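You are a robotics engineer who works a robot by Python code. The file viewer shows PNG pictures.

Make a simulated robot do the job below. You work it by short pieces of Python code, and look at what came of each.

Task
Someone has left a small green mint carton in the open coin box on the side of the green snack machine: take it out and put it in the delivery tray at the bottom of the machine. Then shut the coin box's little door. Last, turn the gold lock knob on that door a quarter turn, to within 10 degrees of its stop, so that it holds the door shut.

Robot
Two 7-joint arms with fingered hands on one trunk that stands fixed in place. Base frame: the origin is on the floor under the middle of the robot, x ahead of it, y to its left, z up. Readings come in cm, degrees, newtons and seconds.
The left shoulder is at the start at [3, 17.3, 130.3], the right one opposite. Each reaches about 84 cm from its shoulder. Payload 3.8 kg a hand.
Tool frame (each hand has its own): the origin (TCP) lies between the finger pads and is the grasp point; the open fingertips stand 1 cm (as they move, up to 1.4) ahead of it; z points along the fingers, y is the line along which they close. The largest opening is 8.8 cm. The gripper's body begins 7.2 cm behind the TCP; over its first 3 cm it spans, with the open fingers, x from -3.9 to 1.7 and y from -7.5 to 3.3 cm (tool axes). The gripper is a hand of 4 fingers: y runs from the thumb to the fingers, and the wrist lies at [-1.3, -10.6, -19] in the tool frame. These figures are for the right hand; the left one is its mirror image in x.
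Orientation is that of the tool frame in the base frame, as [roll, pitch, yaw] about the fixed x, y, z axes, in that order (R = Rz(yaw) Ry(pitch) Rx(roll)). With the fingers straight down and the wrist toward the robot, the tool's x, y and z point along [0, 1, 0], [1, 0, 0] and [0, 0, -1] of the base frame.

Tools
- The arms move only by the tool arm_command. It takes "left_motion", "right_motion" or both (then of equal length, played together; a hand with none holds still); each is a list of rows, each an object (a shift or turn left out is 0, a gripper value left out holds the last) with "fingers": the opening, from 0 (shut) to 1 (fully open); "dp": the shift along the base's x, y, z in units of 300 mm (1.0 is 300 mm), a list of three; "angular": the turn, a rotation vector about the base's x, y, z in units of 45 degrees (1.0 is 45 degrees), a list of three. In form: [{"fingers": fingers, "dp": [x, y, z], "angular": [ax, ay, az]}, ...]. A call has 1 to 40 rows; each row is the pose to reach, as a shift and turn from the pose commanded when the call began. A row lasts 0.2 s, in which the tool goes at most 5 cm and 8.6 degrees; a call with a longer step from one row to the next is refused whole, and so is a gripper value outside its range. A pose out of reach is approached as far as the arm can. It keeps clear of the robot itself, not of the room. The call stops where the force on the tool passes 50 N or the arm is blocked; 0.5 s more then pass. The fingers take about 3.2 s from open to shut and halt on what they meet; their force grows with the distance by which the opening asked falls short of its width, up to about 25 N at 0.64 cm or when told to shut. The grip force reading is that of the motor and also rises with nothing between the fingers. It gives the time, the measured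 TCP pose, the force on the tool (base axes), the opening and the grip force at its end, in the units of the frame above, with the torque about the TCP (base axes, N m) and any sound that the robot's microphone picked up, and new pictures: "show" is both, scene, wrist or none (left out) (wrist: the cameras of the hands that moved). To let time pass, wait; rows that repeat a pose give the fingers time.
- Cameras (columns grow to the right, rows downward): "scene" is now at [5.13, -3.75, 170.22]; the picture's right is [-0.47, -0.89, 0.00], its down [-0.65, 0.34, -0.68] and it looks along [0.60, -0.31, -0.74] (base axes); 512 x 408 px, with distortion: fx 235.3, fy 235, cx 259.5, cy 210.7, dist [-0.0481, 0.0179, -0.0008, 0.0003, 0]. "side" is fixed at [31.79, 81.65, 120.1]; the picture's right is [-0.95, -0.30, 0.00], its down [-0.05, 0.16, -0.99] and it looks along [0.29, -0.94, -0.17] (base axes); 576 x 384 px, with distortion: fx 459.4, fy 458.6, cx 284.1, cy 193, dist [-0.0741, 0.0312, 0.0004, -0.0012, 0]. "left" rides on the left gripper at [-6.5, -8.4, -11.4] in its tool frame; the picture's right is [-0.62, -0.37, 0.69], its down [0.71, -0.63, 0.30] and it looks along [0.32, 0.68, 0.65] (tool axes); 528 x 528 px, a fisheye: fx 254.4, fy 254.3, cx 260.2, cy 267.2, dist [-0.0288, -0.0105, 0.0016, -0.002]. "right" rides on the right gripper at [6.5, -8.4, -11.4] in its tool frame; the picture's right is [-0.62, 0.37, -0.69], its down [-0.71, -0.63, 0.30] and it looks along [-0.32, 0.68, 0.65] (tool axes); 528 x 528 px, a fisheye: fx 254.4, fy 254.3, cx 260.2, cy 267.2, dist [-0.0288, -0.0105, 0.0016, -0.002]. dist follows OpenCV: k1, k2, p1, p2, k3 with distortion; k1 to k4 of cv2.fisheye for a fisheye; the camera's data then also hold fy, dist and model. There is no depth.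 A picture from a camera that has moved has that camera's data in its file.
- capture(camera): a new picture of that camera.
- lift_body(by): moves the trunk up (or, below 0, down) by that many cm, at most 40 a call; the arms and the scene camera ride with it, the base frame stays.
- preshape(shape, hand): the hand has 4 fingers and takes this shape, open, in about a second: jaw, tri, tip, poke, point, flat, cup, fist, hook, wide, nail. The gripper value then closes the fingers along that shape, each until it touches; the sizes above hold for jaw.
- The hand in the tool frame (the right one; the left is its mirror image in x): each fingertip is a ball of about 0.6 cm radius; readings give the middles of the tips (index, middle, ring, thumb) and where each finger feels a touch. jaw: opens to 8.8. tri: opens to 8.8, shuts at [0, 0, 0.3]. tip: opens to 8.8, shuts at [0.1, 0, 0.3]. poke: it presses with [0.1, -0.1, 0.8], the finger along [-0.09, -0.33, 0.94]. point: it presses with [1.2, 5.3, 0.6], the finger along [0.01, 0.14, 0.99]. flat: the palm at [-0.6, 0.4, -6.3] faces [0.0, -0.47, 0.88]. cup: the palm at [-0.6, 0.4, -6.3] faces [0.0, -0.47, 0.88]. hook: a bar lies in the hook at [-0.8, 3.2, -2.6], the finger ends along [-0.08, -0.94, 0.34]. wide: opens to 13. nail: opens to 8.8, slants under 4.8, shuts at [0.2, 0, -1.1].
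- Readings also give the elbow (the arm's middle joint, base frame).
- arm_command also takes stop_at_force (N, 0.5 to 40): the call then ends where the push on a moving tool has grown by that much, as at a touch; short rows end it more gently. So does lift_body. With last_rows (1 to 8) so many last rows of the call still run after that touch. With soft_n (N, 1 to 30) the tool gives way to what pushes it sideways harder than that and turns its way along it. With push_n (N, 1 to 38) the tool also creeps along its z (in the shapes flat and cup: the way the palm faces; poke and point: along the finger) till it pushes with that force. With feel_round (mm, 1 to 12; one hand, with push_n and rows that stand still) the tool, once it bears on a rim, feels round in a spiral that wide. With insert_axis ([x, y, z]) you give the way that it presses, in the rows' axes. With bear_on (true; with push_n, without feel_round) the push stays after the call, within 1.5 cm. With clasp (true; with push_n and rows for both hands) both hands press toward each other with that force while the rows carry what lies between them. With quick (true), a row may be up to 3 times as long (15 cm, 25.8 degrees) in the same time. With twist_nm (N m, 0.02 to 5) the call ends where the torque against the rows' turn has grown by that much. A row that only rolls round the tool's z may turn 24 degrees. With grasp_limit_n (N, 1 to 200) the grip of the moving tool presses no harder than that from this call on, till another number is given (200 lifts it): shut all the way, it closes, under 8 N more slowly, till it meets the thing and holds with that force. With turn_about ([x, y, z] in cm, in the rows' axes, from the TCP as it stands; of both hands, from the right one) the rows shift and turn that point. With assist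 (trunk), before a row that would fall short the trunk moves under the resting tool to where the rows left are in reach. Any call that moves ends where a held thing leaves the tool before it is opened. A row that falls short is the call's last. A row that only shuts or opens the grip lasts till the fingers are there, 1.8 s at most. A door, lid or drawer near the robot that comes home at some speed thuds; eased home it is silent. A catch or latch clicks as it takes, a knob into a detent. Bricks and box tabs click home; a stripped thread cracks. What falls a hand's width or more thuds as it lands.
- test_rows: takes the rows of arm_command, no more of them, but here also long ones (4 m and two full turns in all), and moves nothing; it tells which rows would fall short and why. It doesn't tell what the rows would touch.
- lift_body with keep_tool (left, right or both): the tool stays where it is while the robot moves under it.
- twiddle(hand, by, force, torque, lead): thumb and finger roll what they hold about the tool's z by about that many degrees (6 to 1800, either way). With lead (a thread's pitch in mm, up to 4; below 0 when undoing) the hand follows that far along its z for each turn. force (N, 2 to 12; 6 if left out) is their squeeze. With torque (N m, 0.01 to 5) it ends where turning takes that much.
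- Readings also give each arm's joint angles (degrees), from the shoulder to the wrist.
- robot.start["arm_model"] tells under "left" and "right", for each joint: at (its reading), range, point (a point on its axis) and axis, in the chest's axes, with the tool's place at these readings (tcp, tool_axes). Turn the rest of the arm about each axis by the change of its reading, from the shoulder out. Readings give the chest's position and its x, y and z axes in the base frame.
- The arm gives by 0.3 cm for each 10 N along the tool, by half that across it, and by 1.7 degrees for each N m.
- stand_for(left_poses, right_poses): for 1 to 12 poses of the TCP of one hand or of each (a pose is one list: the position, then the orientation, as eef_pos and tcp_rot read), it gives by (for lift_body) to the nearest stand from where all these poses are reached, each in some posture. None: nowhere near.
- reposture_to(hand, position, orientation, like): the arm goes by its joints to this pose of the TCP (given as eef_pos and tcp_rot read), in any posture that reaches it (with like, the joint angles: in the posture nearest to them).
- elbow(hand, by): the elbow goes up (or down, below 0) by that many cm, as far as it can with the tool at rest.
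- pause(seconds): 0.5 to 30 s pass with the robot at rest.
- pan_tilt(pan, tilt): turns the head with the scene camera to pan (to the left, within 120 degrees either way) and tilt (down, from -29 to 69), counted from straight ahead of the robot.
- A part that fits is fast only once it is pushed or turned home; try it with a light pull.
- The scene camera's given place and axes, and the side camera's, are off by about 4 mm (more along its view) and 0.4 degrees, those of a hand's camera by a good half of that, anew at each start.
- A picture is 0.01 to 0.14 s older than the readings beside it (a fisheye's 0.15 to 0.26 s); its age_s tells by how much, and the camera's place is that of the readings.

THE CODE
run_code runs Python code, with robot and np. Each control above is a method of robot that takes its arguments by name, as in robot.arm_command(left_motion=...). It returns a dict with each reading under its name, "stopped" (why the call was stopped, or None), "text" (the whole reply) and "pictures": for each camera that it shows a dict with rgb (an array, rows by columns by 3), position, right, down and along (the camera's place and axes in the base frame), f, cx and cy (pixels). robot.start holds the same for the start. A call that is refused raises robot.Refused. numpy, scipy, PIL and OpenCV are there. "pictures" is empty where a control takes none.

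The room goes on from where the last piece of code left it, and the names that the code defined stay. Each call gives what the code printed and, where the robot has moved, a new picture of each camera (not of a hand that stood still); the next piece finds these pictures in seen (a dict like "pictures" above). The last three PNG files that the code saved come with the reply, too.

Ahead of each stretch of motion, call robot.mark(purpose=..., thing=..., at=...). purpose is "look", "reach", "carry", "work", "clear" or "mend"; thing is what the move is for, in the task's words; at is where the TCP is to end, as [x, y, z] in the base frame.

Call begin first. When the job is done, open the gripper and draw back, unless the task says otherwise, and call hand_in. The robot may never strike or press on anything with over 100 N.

Request:
begin()

```text
The code runs in /workdir/runs/start0.
time: 0.0
left_eef_pos: [55.97, -1.13, 128.63]
left_tcp_rot: [-180.0, 0.0, 90.0]
left_wrist_force: [0.0, -0.5, -0.2]
left_torque: [0.02, -0.03, -0.01]
left_grip_width: 8.74
left_grasp_force: 0.0
left_shape: jaw
left_fingertips: [[-0.53, 4.87, 0.11], [0.83, 5.01, 0.3], [2.3, 4.99, -0.04], [-0.01, -4.99, 0.1]]
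left_joint angles: [-49.2, 38.6, -31.9, 89.7, -24.2, 31.4, 39.2]
left_elbow: [18.99, 10.28, 157.79]
right_eef_pos: [32.37, -37.48, 127.72]
right_tcp_rot: [-180.0, 0.0, 90.0]
right_wrist_force: [0.1, 0.3, 0.7]
right_torque: [0.0, 0.03, -0.03]
right_grip_width: 8.75
right_grasp_force: 0.0
right_shape: jaw
right_fingertips: [[0.5, 4.85, 0.21], [-0.86, 5.0, 0.31], [-2.34, 4.96, -0.01], [0.02, -5.02, 0.13]]
right_joint angles: [29.2, -14.9, -6.9, 129.7, 14.6, 25.1, -54.2]
right_elbow: [-1.61, -26.36, 161.24]
trunk travel left (down, up): [-31.0, 28.0]
chest position: [0.1, -0.05, 130.15]
chest axes: [[1.0, 0.0, -0.0002], [0.0, 1.0, 0.0001], [0.0002, -0.0001, 1.0]]
head pan, tilt: [-27.7, 47.4]
at 0 s; pictures: scene, right, left, side
```

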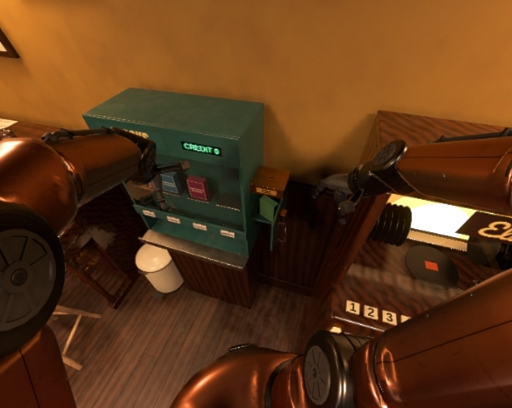

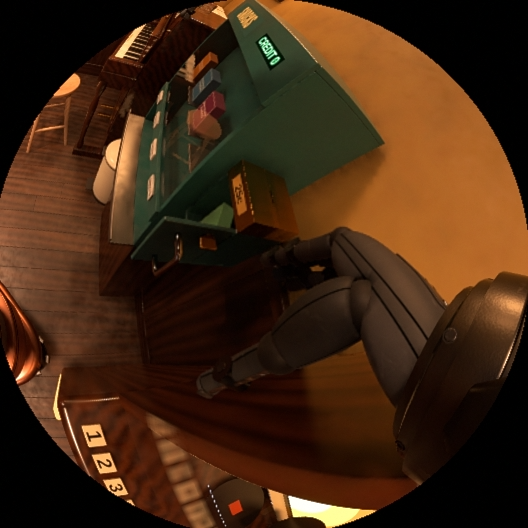

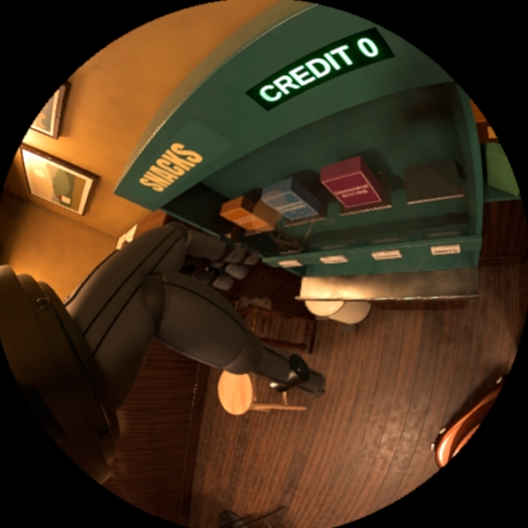

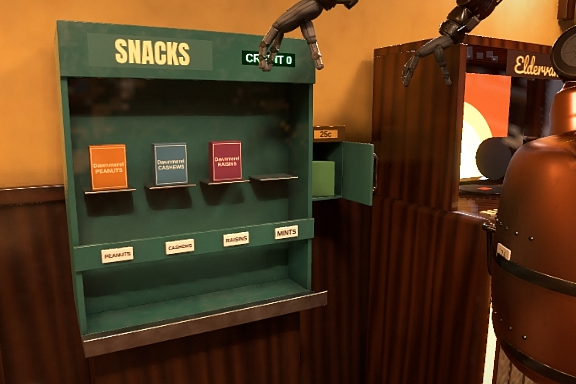

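```python
import cv2, json
from PIL import Image
S=robot.start
print(S.keys())
P=S['pictures']
for k,v in P.items():
    print(k,{a:(b if a!='rgb' else b.shape) for a,b in v.items()})
print(S['arm_model'])
def crop(p,box,s,name):
    im=Image.fromarray(p['rgb']).crop(box)
    im=im.resize((im.width*s,im.height*s),Image.BICUBIC); im.save(name)
crop(P['scene'],(220,140,320,270),8,'a.png')
crop(P['side'],(290,110,400,220),8,'b.png')
crop(P['right'],(120,140,310,300),5,'c.png')
```

```text
dict_keys(['stopped', 'text', 'time', 'left_eef_pos', 'left_tcp_rot', 'left_wrist_force', 'left_torque', 'left_grip_width', 'left_grasp_force', 'left_shape', 'left_fingertips', 'left_joint angles', 'left_elbow', 'right_eef_pos', 'right_tcp_rot', 'right_wrist_force', 'right_torque', 'right_grip_width', 'right_grasp_force', 'right_shape', 'right_fingertips', 'right_joint angles', 'right_elbow', 'trunk travel left (down, up)', 'chest position', 'chest axes', 'head pan, tilt', 'pictures', 'arm_model'])
scene {'position': array([  5.13,  -3.75, 170.22]), 'right': array([-0.4655, -0.8851,  0.    ]), 'down': array([-0.652 ,  0.3429, -0.6762]), 'along': array([ 0.5985, -0.3148, -0.7367]), 'f': 235.3, 'cx': 259.5, 'cy': 210.7, 'fy': 235.0, 'dist': array([-0.0481,  0.0179, -0.0008,  0.0003,  0.    ]), 'model': 'radial', 'age_s': 0.036, 'rgb': (408, 512, 3)}
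right {'position': array([ 24.  , -31.03, 139.16]), 'right': array([ 0.3666, -0.6199,  0.6938]), 'down': array([-0.6306, -0.7139, -0.3047]), 'along': array([ 0.6842, -0.3257, -0.6526]), 'f': 254.4, 'cx': 260.2, 'cy': 267.2, 'fy': 254.3, 'dist': array([-0.0288, -0.0105,  0.0016, -0.002 ]), 'model': 'fisheye', 'age_s': 0.247, 'rgb': (528, 528, 3)}
left {'position': array([ 47.63,  -7.55, 140.  ]), 'right': array([-0.3683, -0.6204, -0.6924]), 'down': array([-0.6306,  0.714 , -0.3042]), 'along': array([ 0.683 ,  0.3247, -0.6542]), 'f': 254.4, 'cx': 260.2, 'cy': 267.2, 'fy': 254.3, 'dist': array([-0.0288, -0.0105,  0.0016, -0.002 ]), 'model': 'fisheye', 'age_s': 0.206, 'rgb': (528, 528, 3)}
side {'position': array([ 31.79,  81.65, 120.1 ]), 'right': array([-0.9549, -0.297 ,  0.    ]), 'down': array([-0.0493,  0.1586, -0.9861]), 'along': array([ 0.2929, -0.9416, -0.1661]), 'f': 459.4, 'cx': 284.1, 'cy': 193.0, 'fy': 458.6, 'dist': array([-0.0741,  0.0312,  0.0004, -0.0012,  0.    ]), 'model': 'radial', 'age_s': 0.052, 'rgb': (384, 576, 3)}
{'left': {'at': [-49.2, 38.57, -31.94, 89.66, -24.24, 31.44, 39.19], 'range': [[-129.0, 129.0], [-84.0, 118.0], [-147.0, 147.0], [2.0, 147.0], [-164.0, 164.0], [-115.0, 115.0], [-172.0, 172.0]], 'point': [[2.98, 11.93, -14.83], [2.97, 17.36, 0.03], [6.91, 15.66, 8.69], [19.06, 10.54, 27.35], [28.46, 6.79, 26.37], [45.38, 0.12, 17.51], [49.6, 0.12, 11.92]], 'axis': [[-0.0002, 0.343, 0.9394], [0.7571, 0.6137, -0.224], [-0.4072, 0.1752, -0.8964], [0.3722, 0.9281, 0.0123], [-0.8365, 0.3296, 0.4378], [0.5045, 0.7751, 0.3804], [-0.6021, 0.0001, 0.7984]], 'slides': [False, False, False, False, False, False, False], 'tcp': [55.98, -1.14, -1.46], 'tool_axes': [[0.0, 1.0, -0.0001], [1.0, 0.0, 0.0004], [0.0004, -0.0001, -1.0]]}, 'right': {'at': [29.17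, -14.92, -6.86, 129.69, 14.55, 25.15, -54.18], 'range': [[-129.0, 129.0], [-84.0, 118.0], [-147.0, 147.0], [2.0, 147.0], [-164.0, 164.0], [-115.0, 115.0], [-172.0, 172.0]], 'point': [[2.98, -11.91, -14.83], [2.97, -17.33, 0.03], [0.8, -19.39, 9.22], [-1.51, -26.43, 30.84], [6.72, -31.71, 28.08], [21.76, -38.68, 16.48], [25.98, -38.68, 10.89]], 'axis': [[0.0002, 0.3428, -0.9394], [0.4874, 0.8203, 0.2994], [-0.225, -0.2133, 0.9507], [0.5847, 0.7509, 0.3069], [0.7435, -0.3447, -0.5731], [0.6475, 0.5853, 0.488], [0.6019, -0.0001, -0.7986]], 'slides': [False, False, False, False, False, False, False], 'tcp': [32.36, -37.43, -2.5], 'tool_axes': [[0.0, 1.0, -0.0002], [1.0, 0.0, 0.0001], [0.0001, -0.0002, -1.0]]}}
at 0 s; pictures: a.png, b.png, c.png
```

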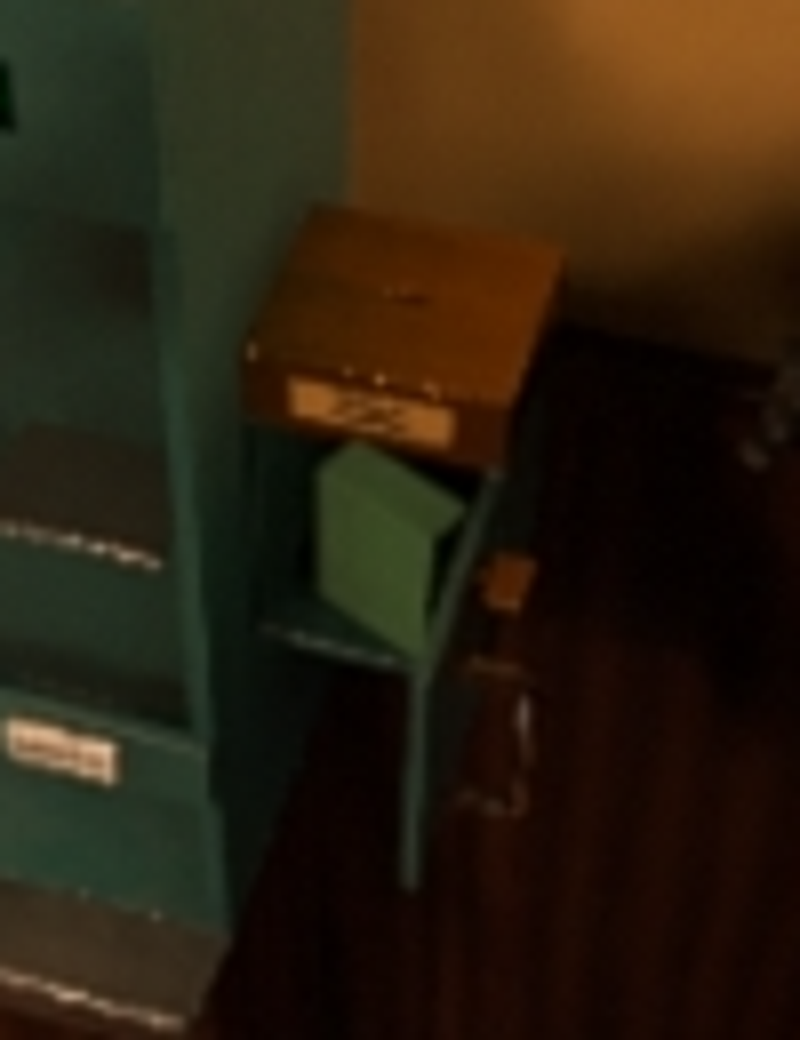

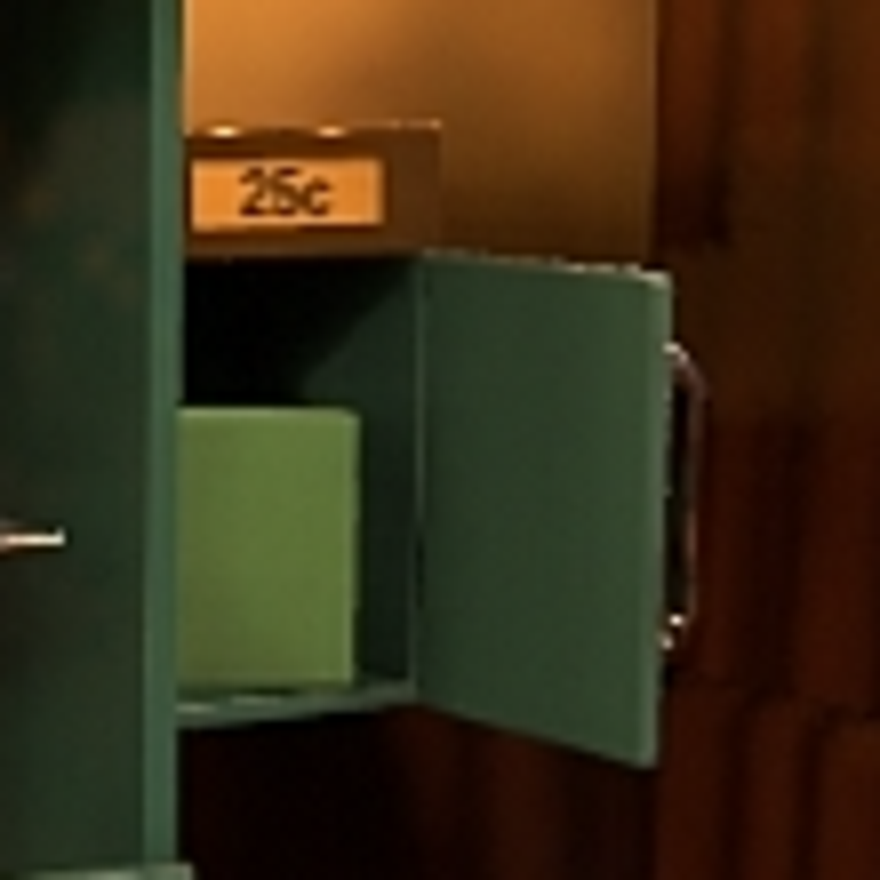

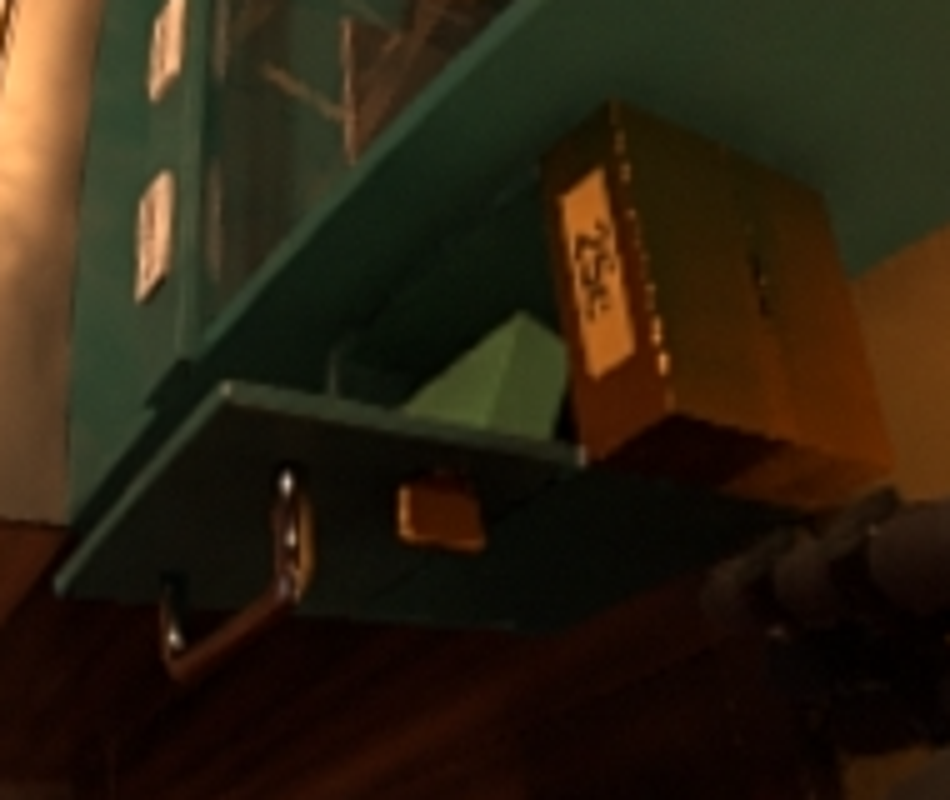

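```python
from PIL import ImageDraw
from scipy.spatial.transform import Rotation as Rot
from scipy.optimize import least_squares
np.set_printoptions(precision=2,suppress=True,linewidth=160)
def K(p): return np.array([[p['f'],0,p['cx']],[0,p['fy'],p['cy']],[0,0,1.]])
def RC(p): return np.array([p['right'],p['down'],p['along']],float)
def ray(p,uv):
    a=np.array(uv,float).reshape(1,1,2)
    if p['model']=='fisheye':
        n=cv2.fisheye.undistortPoints(a,K(p),np.array(p['dist'],float)).ravel()
    else:
        n=cv2.undistortPoints(a,K(p),np.array(p['dist'],float)).ravel()
    d=RC(p).T@np.array([n[0],n[1],1]); return np.array(p['position'],float),d/np.linalg.norm(d)
def proj(p,X):
    X=np.atleast_2d(np.array(X,float))
    c=(X-p['position'])@RC(p).T
    if p['model']=='fisheye':
        r=np.hypot(c[:,0],c[:,1])+1e-12; th=np.arctan2(r,c[:,2]); k=p['dist']
        td=th*(1+k[0]*th**2+k[1]*th**4+k[2]*th**6+k[3]*th**8)
        return np.c_[p['f']*td*c[:,0]/r+p['cx'],p['fy']*td*c[:,1]/r+p['cy']]
    return cv2.projectPoints(c,np.zeros(3),np.zeros(3),K(p),np.array(p['dist'],float))[0].reshape(-1,2)
def tri(obs):
    A=np.zeros((3,3));b=np.zeros(3)
    for p,uv in obs:
        o,d=ray(p,uv);M=np.eye(3)-np.outer(d,d);A+=M;b+=M@o
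    X=np.linalg.solve(A,b)
    return X,[np.round(proj(p,X)[0]-uv,1).tolist() for p,uv in obs]
def onplane(p,uv,n,c):
    o,d=ray(p,uv);n=np.array(n,float);return o+d*((c-n@o)/(n@d))
def avg(cam,n=8):
    ims=[]
    for i in range(n):
        r=robot.capture(camera=cam);p=r['pictures'][cam];ims.append(p['rgb'].astype(float))
    p=dict(p);p['rgb']=np.mean(ims,0);return p
def view(p,box,s,name,gamma=0.6,pts=None,lines=None,grid=10,gain=1.0):
    a=np.clip(gain*(np.array(p['rgb'],float)/255),0,1)**gamma*255
    x0,y0,x1,y1=box
    a=cv2.resize(a[y0:y1,x0:x1].astype(np.float32),None,fx=s,fy=s,interpolation=cv2.INTER_CUBIC)
    im=Image.fromarray(np.clip(a,0,255).astype(np.uint8));d=ImageDraw.Draw(im)
    T=lambda u,v:((u-x0+.5)*s-.5,(v-y0+.5)*s-.5)
    if grid:
        for u in range((x0//grid+1)*grid,x1,grid):
            x,_=T(u,0);d.line([x,0,x,8],fill='yellow');d.text((x+2,8),str(u),fill='yellow')
        for v in range((y0//grid+1)*grid,y1,grid):
            _,y=T(0,v);d.line([0,y,8,y],fill='yellow');d.text((10,y-5),str(v),fill='yellow')
    if pts is not None:
        for u,v in proj(p,pts):
            x,y=T(u,v);d.ellipse([x-3,y-3,x+3,y+3],outline='red')
    if lines is not None:
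        for L in lines:
            A,B=L[0],L[1]
            q=proj(p,np.linspace(A,B,12));d.line([T(*w) for w in q],fill=L[2] if len(L)>2 else 'cyan',width=1)
    im.save(name)
A0={c:avg(c) for c in ['scene','side','right','left']}
view(A0['scene'],(235,155,305,260),10,'a.png')
view(A0['side'],(300,115,390,215),10,'b.png')
view(A0['right'],(120,150,310,290),6,'c.png')
```

```text
at 0 s; pictures: a.png, b.png, c.png
```

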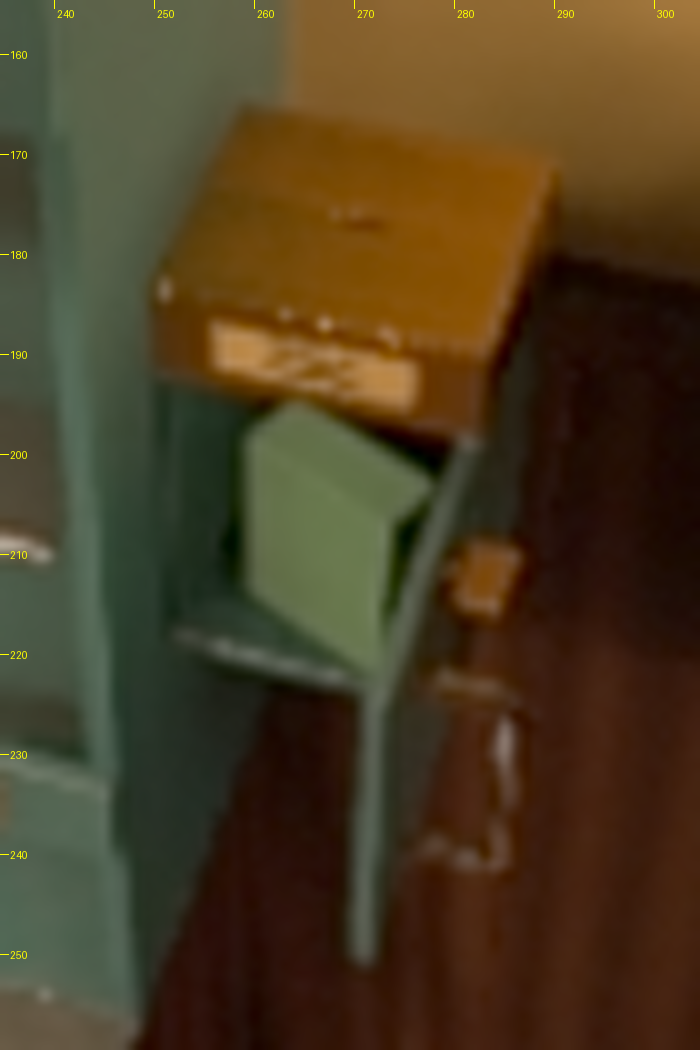

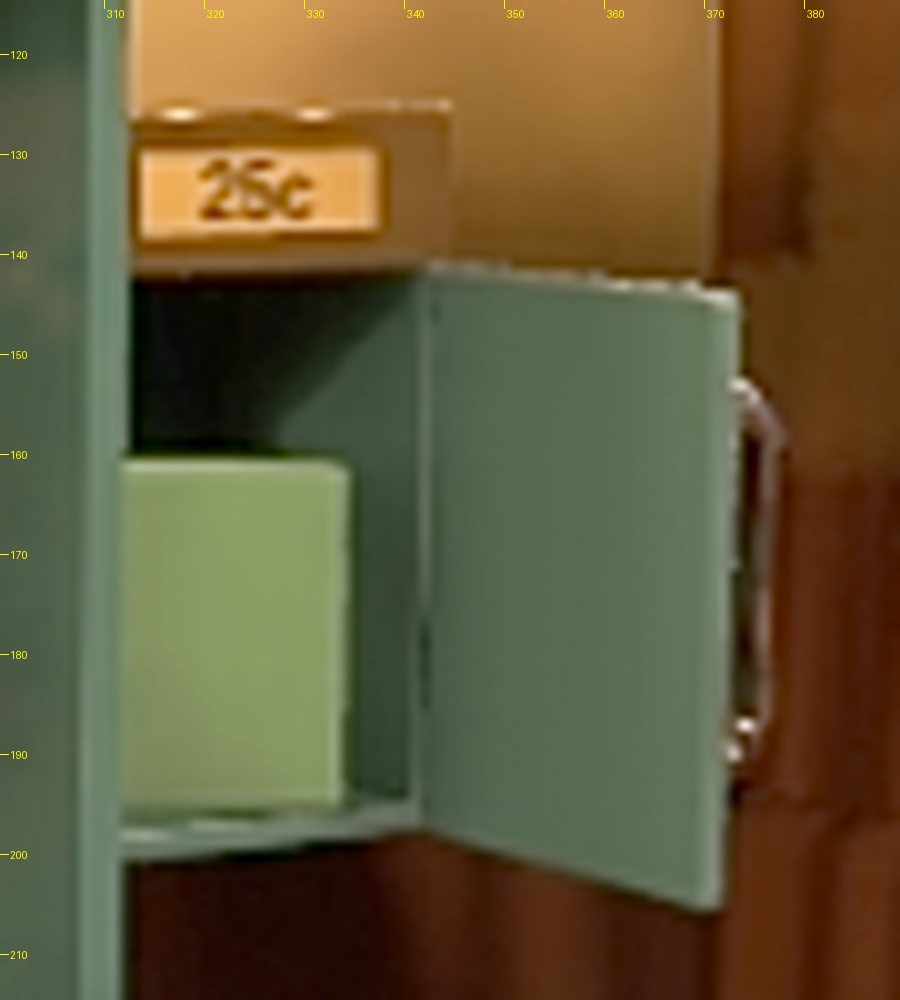

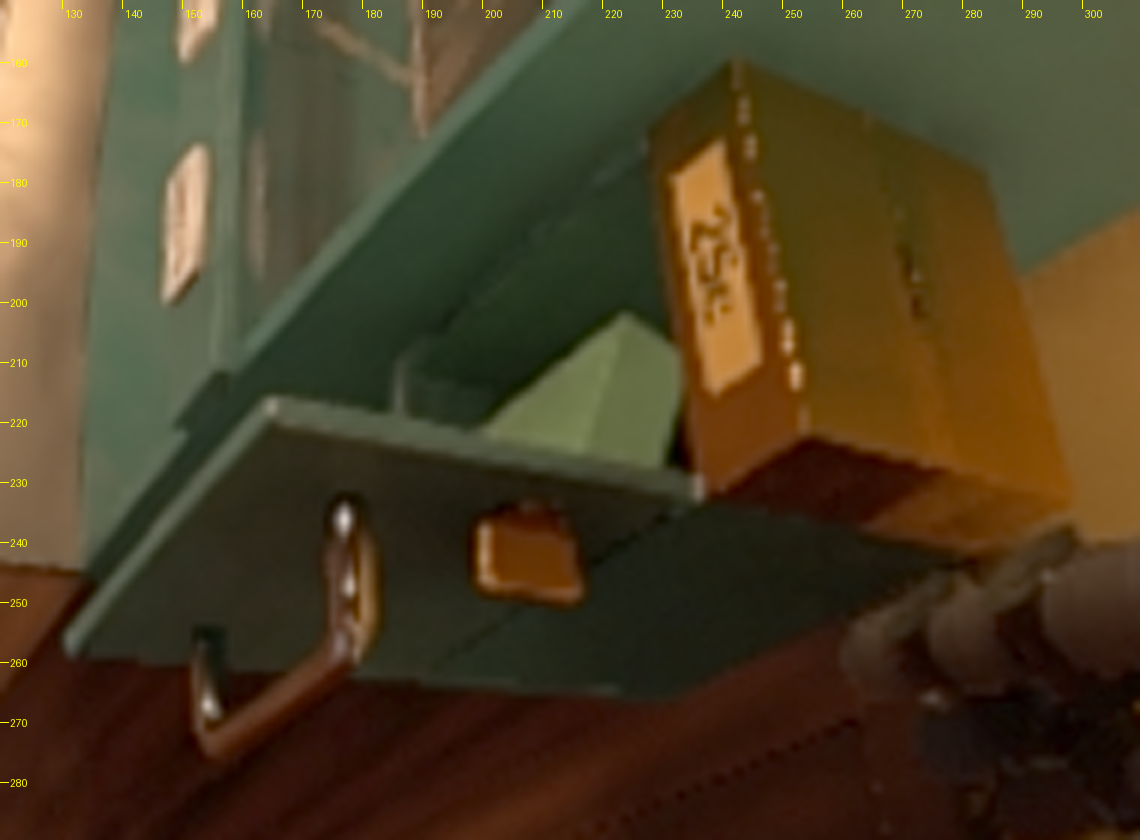

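```python
view(A0['scene'],(70,75,310,300),5,'a.png',grid=20)
view(A0['side'],(40,0,400,384),3,'b.png',grid=20)
view(A0['left'],(280,60,528,320),5,'c.png',grid=20)
```

```text
at 0 s; pictures: a.png, b.png, c.png
```

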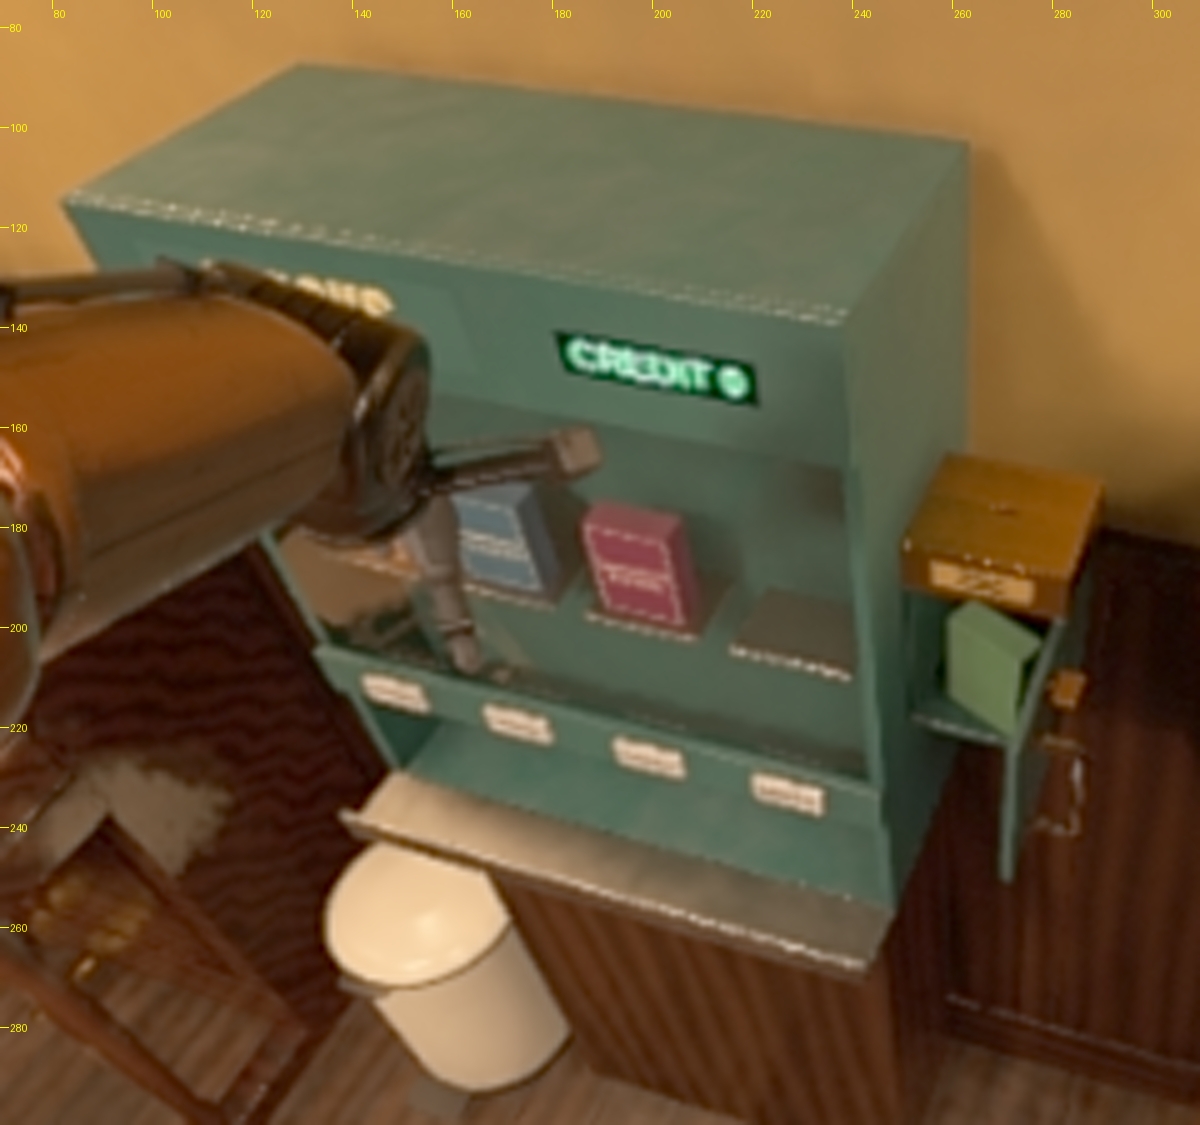

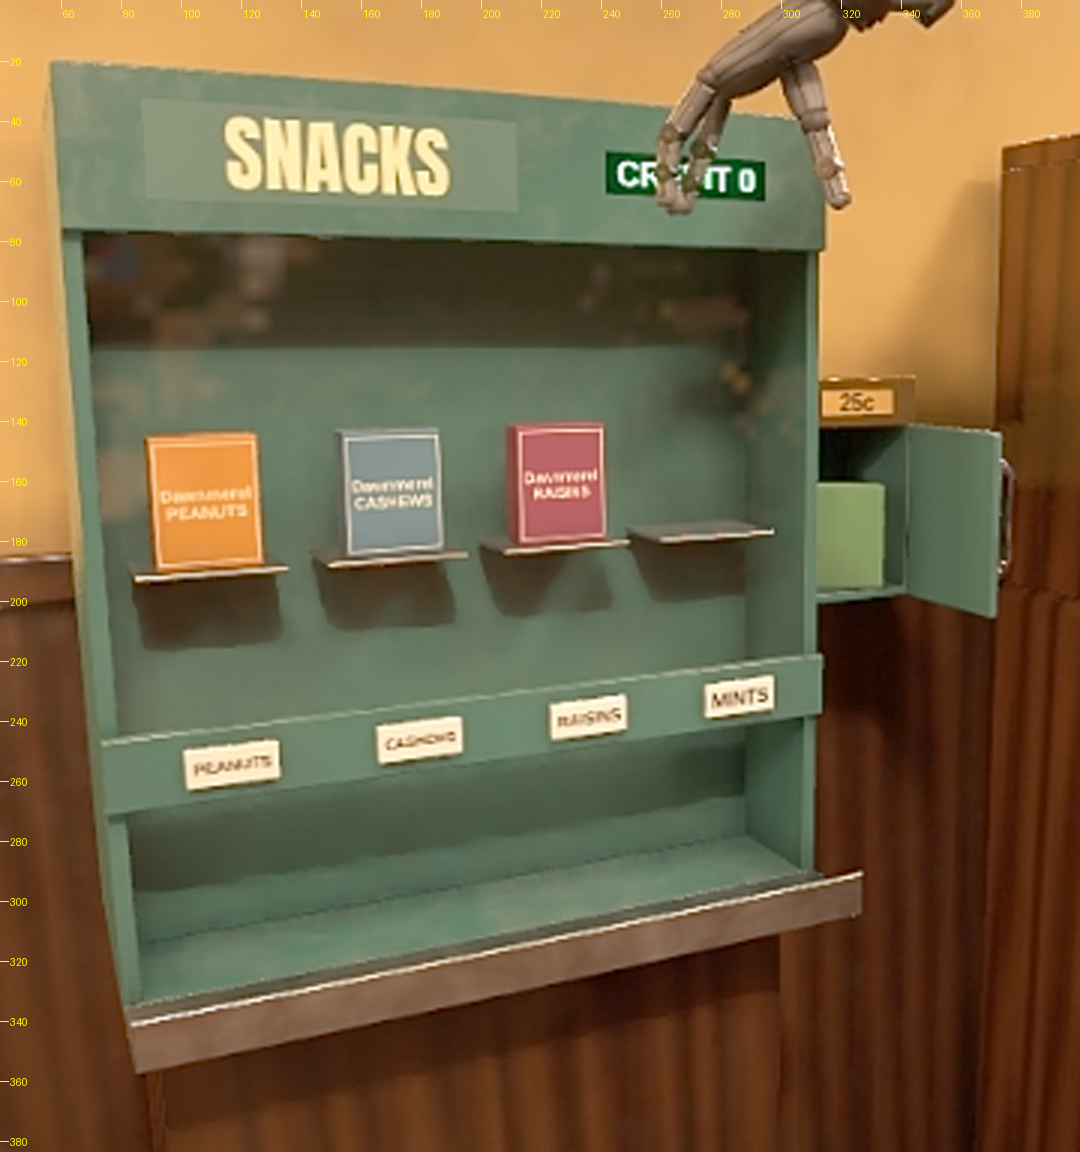

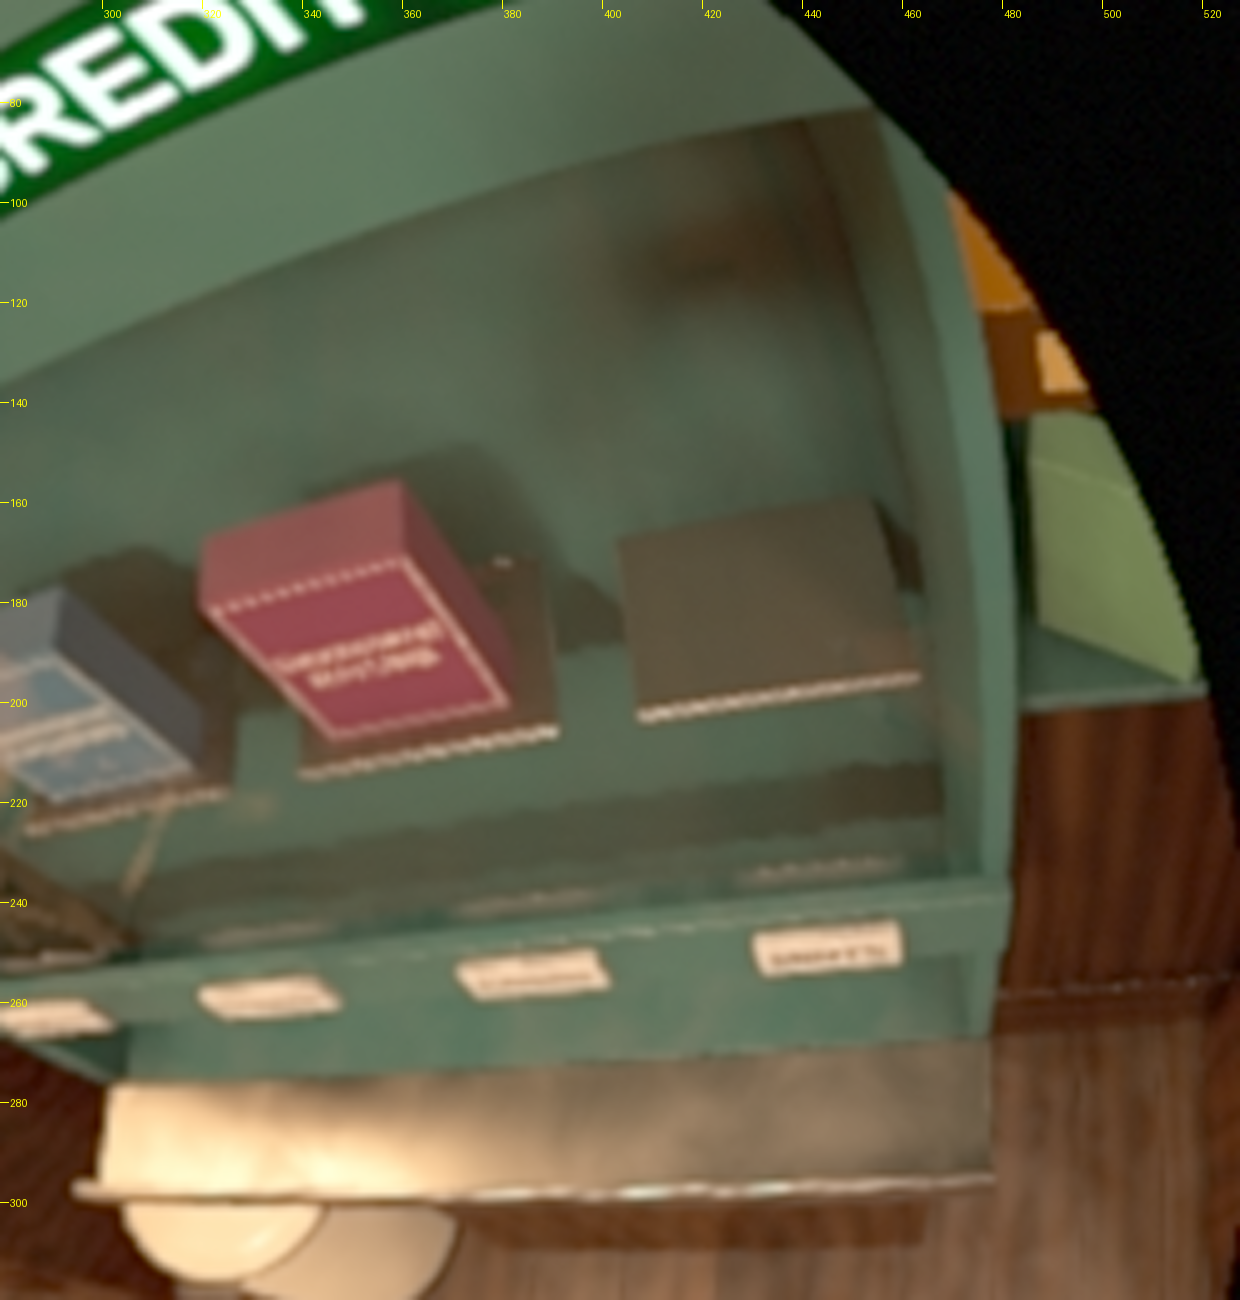

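```python
view(A0['right'],(80,0,400,300),4,'a.png',grid=20)
view(A0['scene'],(280,80,512,408),4,'b.png',grid=20)
view(A0['side'],(340,0,576,384),3,'c.png',grid=20)
```

```text
at 0 s; pictures: a.png, b.png, c.png
```

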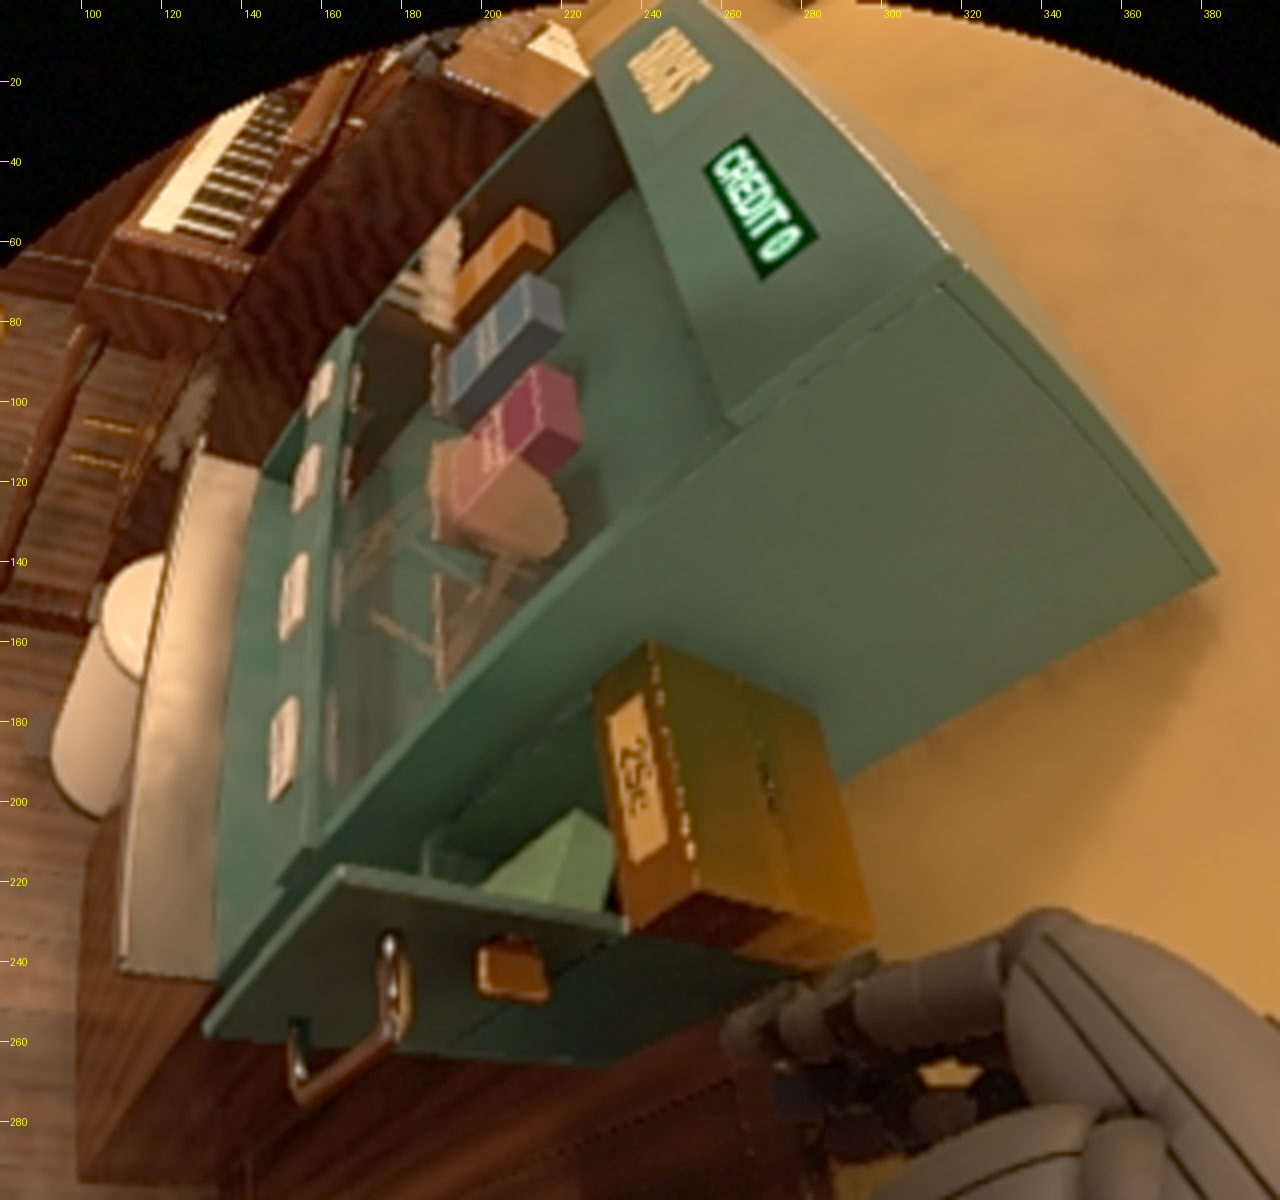

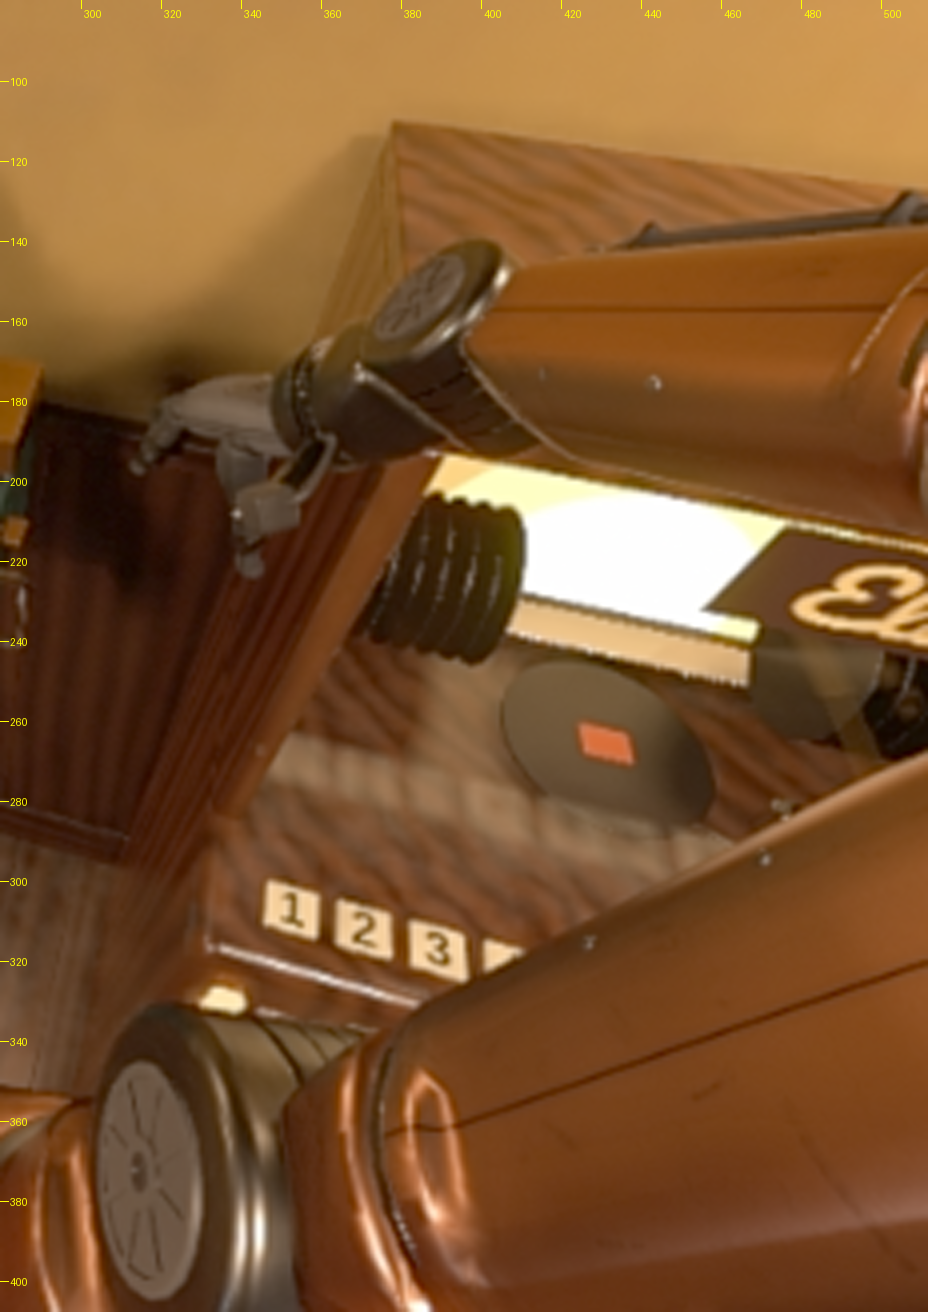

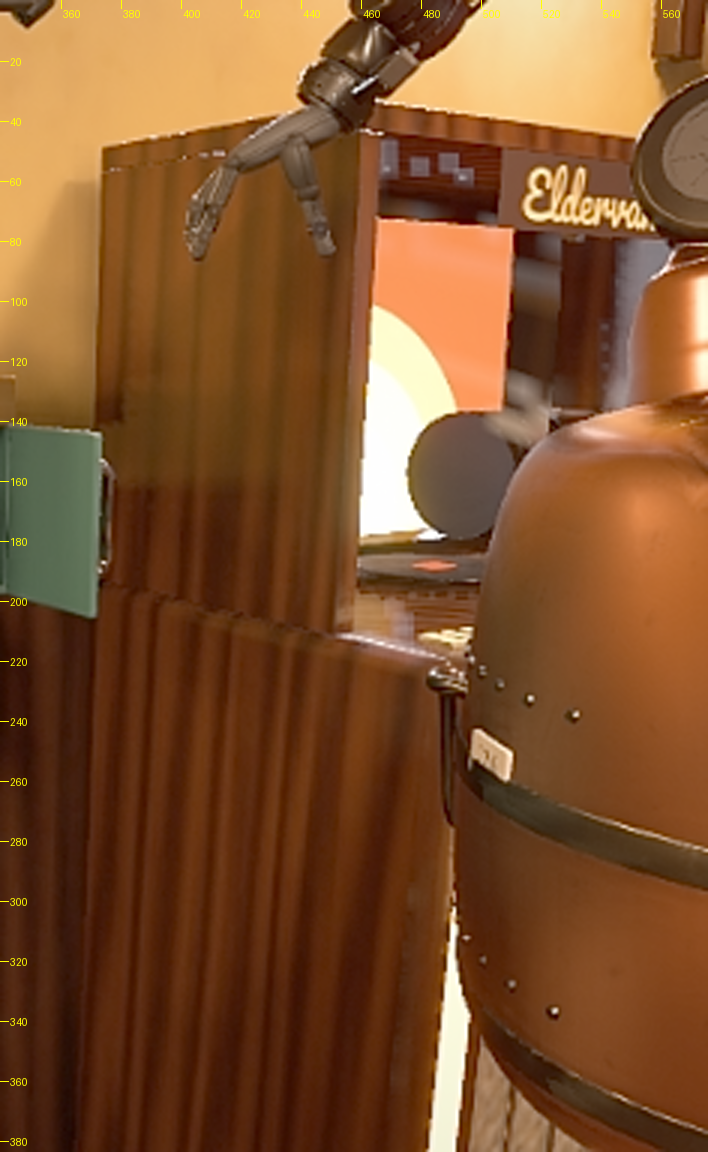

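```python
def cv(x0,y0,s): return lambda X,Y:(x0+(X+.5)/s-.5,y0+(Y+.5)/s-.5)
sc1=cv(235,155,10);si1=cv(300,115,10);r1=cv(120,150,6)
sc2=cv(70,75,5);si2=cv(40,0,3);l2=cv(280,60,5);r2=cv(80,0,4);sc3=cv(280,80,4);si3=cv(340,0,3)
OB={
'capTFR':dict(scene=sc1(487,352),side=si1(451,103),right=r1(808,437)),
'capTFL':dict(scene=sc1(155,288),right=r1(738,59)),
'capTBL':dict(scene=sc1(243,106),right=r1(988,171)),
'capTBR':dict(scene=sc1(559,161),right=r1(1074,503)),
'lab_TR':dict(scene=sc1(420,363),side=si1(380,147),right=r1(762,362)),
'lab_BR':dict(scene=sc1(417,412),side=si1(379,231),right=r1(712,397)),
'lab_TL':dict(scene=sc1(211,320),side=si1(139,150),right=r1(723,139),left=l2(1037,334)),
'lab_BL':dict(scene=sc1(213,367),side=si1(139,239),right=r1(670,178),left=l2(1043,392)),
'doorTF':dict(scene=sc1(374,695),side=si1(730,295),right=r1(272,404)),
'doorBF':dict(scene=sc1(362,964),side=si1(714,910),right=r1(70,652)),
'doorTH':dict(scene=sc1(470,440),side=si1(435,263),right=r1(700,487)),
'cartTFL':dict(scene=sc1(246,436),right=r1(624,312),left=l2(1030,461)),
'cartBFL':dict(scene=sc1(248,592),left=l2(1038,624)),
'cartTFR':dict(scene=sc1(393,520),side=si1(348,466)),
'cartBFR':dict(scene=sc1(379,677),side=si1(342,806),left=l2(1187,682)),
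'credTL':dict(scene=sc2(554,330),side=si2(606,151),right=r2(746,133)),
'credTR':dict(scene=sc2(755,365),side=si2(766,161),right=r2(819,236)),
'credBR':dict(scene=sc2(759,407),side=si2(765,201),right=r2(763,280)),
'credBL':dict(scene=sc2(562,371),side=si2(606,194),right=r2(703,169)),
'mints':dict(scene=sc2(787,795),side=si2(739,697),right=r2(284,750),left=l2(828,948)),
'raisins':dict(scene=sc2(648,758),side=si2(588,717),right=r2(293,597),left=l2(533,974)),
'cashews':dict(scene=sc2(517,724),side=si2(419,740),right=r2(307,479),left=l2(269,998)),
'peanuts':dict(scene=sc2(395,692),side=si2(232,765),right=r2(320,389)),
'lipR':dict(scene=sc2(866,967),side=si2(862,873),right=r2(123,968),left=l2(994,1179)),
'lipL':dict(scene=sc2(342,815),side=si2(131,1025),right=r2(203,437),left=l2(74,1188)),
'trayBR':dict(scene=sc2(893,912),right=r2(216,982),left=l2(990,1037)),
'trayBL':dict(scene=sc2(393,771),right=r2(261,467),left=l2(108,1083),side=si2(124,1006)),
'topFL':dict(scene=sc2(61,202),side=si2(52,62)),
'topFR':dict(scene=sc2(845,322),right=r2(955,255)),
'topBR':dict(scene=sc2(969,143),right=r2(1219,573)),
'barTR':dict(scene=sc2(880,793),side=si2(822,655),left=l2(1008,899)),
'boxfloorL':dict(scene=sc1(172,632),right=r1(402,362)),
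'knob':dict(scene=sc1(487,575),right=r1(528,555)),
'jukeTB':dict(scene=sc3(393,122),side=si3(103,148)),
'jukeLedgeF':dict(scene=sc3(208,945),side=si3(450,660)),
}
PT={}
for k,o in OB.items():
    X,e=tri([(A0[c],uv) for c,uv in o.items()]);PT[k]=X;print(k,X,list(o),e)
```

```text
capTFR [ 52.3  -37.52 117.62] ['scene', 'side', 'right'] [[0.3, 0.5], [0.5, 0.9], [2.1, -2.2]]
capTFL [ 60.78 -29.34 117.25] ['scene', 'right'] [[-0.1, 0.4], [0.8, -0.1]]
capTBL [ 68.81 -36.93 117.06] ['scene', 'right'] [[-0.1, 0.2], [0.4, -0.0]]
capTBR [ 60.56 -45.52 116.94] ['scene', 'right'] [[-0.3, 0.5], [1.1, 0.2]]
lab_TR [ 53.85 -35.78 116.62] ['scene', 'side', 'right'] [[-0.1, 0.4], [0.3, 0.5], [1.7, -0.9]]
lab_BR [ 53.85 -35.79 114.5 ] ['scene', 'side', 'right'] [[-0.1, 0.1], [0.3, 0.3], [0.8, -0.4]]
lab_TL [ 58.97 -30.71 116.56] ['scene', 'side', 'right', 'left'] [[0.3, 0.5], [0.4, 0.7], [1.0, -1.5], [-0.6, -0.9]]
lab_BL [ 58.97 -30.69 114.39] ['scene', 'side', 'right', 'left'] [[0.1, 0.5], [0.3, 0.6], [1.3, -1.2], [-0.2, -0.4]]
doorTF [ 44.14 -28.78 113.51] ['scene', 'side', 'right'] [[0.4, 0.6], [-0.1, 0.1], [1.1, -1.5]]
doorBF [ 44.04 -28.94  98.54] ['scene', 'side', 'right'] [[0.5, 0.1], [0.2, 0.3], [0.3, -1.2]]
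doorTH [ 52.57 -37.28 113.54] ['scene', 'side', 'right'] [[0.1, 0.2], [0.5, 0.7], [1.4, -1.3]]
cartTFL [ 60.99 -33.05 108.13] ['scene', 'right', 'left'] [[0.2, 0.6], [0.9, -0.6], [-0.2, -0.3]]
cartBFL [ 60.9  -32.96  99.68] ['scene', 'left'] [[-0.1, 0.2], [0.0, -0.6]]
cartTFR [ 54.63 -35.67 108.5 ] ['scene', 'side'] [[0.0, 0.0], [-0.1, -0.0]]
cartBFR [ 54.6  -35.39  99.58] ['scene', 'side', 'left'] [[-0.2, 0.4], [-0.2, -0.1], [0.1, -0.9]]
credTL [ 70.24 -11.77 133.74] ['scene', 'side', 'right'] [[-0.1, 0.1], [0.2, 1.4], [1.2, -1.0]]
credTR [ 61.03 -20.81 133.82] ['scene', 'side', 'right'] [[-0.1, 0.0], [0.2, 1.3], [1.4, -1.2]]
credBR [ 61.13 -20.79 130.96] ['scene', 'side', 'right'] [[0.1, 0.1], [0.1, 0.9], [0.9, -1.1]]
credBL [ 70.35 -11.72 130.86] ['scene', 'side', 'right'] [[0.4, 0.2], [-0.2, 0.9], [0.7, -1.1]]
mints [ 62.62 -19.09  92.93] ['scene', 'side', 'right', 'left'] [[0.3, 0.3], [0.1, 0.3], [0.5, -0.9], [0.0, -0.2]]
raisins [ 71.63 -10.1   92.9 ] ['scene', 'side', 'right', 'left'] [[0.2, 0.5], [0.1, 0.4], [0.7, -0.9], [0.2, -0.3]]
cashews [80.68 -1.1  92.82] ['scene', 'side', 'right', 'left'] [[0.0, 0.4], [0.2, 0.3], [0.5, -0.5], [0.0, -0.4]]
peanuts [89.67  7.83 92.76] ['scene', 'side', 'right'] [[-0.1, 0.4], [0.3, 0.2], [0.7, -0.2]]
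lipR [ 52.75 -20.73  78.64] ['scene', 'side', 'right', 'left'] [[0.2, 0.6], [0.5, 0.9], [0.6, -2.2], [1.1, -1.1]]
lipL [91.12 17.61 78.55] ['scene', 'side', 'right', 'left'] [[-0.4, 0.4], [-0.0, 0.2], [0.6, -0.6], [1.0, -0.3]]
trayBR [ 57.84 -25.73  76.69] ['scene', 'right', 'left'] [[0.2, 0.3], [-0.0, -0.5], [-0.0, -0.5]]
trayBL [96.3  12.53 76.68] ['scene', 'right', 'left', 'side'] [[-0.5, 0.3], [0.5, -0.1], [0.7, 0.0], [-0.2, -0.3]]
topFL [ 95.54  13.13 137.11] ['scene', 'side'] [[-0.7, -0.6], [0.7, 1.3]]
topFR [ 57.63 -25.02 137.07] ['scene', 'right'] [[-0.1, 0.2], [0.5, 0.1]]
topBR [ 74.68 -41.73 137.04] ['scene', 'right'] [[-0.2, 0.2], [0.4, 0.2]]
barTR [ 57.39 -24.9   95.55] ['scene', 'side', 'left'] [[-0.3, 0.7], [-0.0, -0.2], [0.1, -1.4]]
boxfloorL [ 60.55 -29.45  99.35] ['scene', 'right'] [[0.1, 0.4], [0.7, -0.4]]
knob [ 48.33 -35.52 111.53] ['scene', 'right'] [[0.1, 0.5], [1.0, -0.6]]
jukeTB [ 48.44 -65.29 140.57] ['scene', 'side'] [[-0.1, -0.3], [0.2, 0.2]]
jukeLedgeF [ 16.24 -34.7   95.7 ] ['scene', 'side'] [[0.2, 0.6], [-0.7, -0.2]]
at 0 s; pictures: none, as the robot has not moved
```

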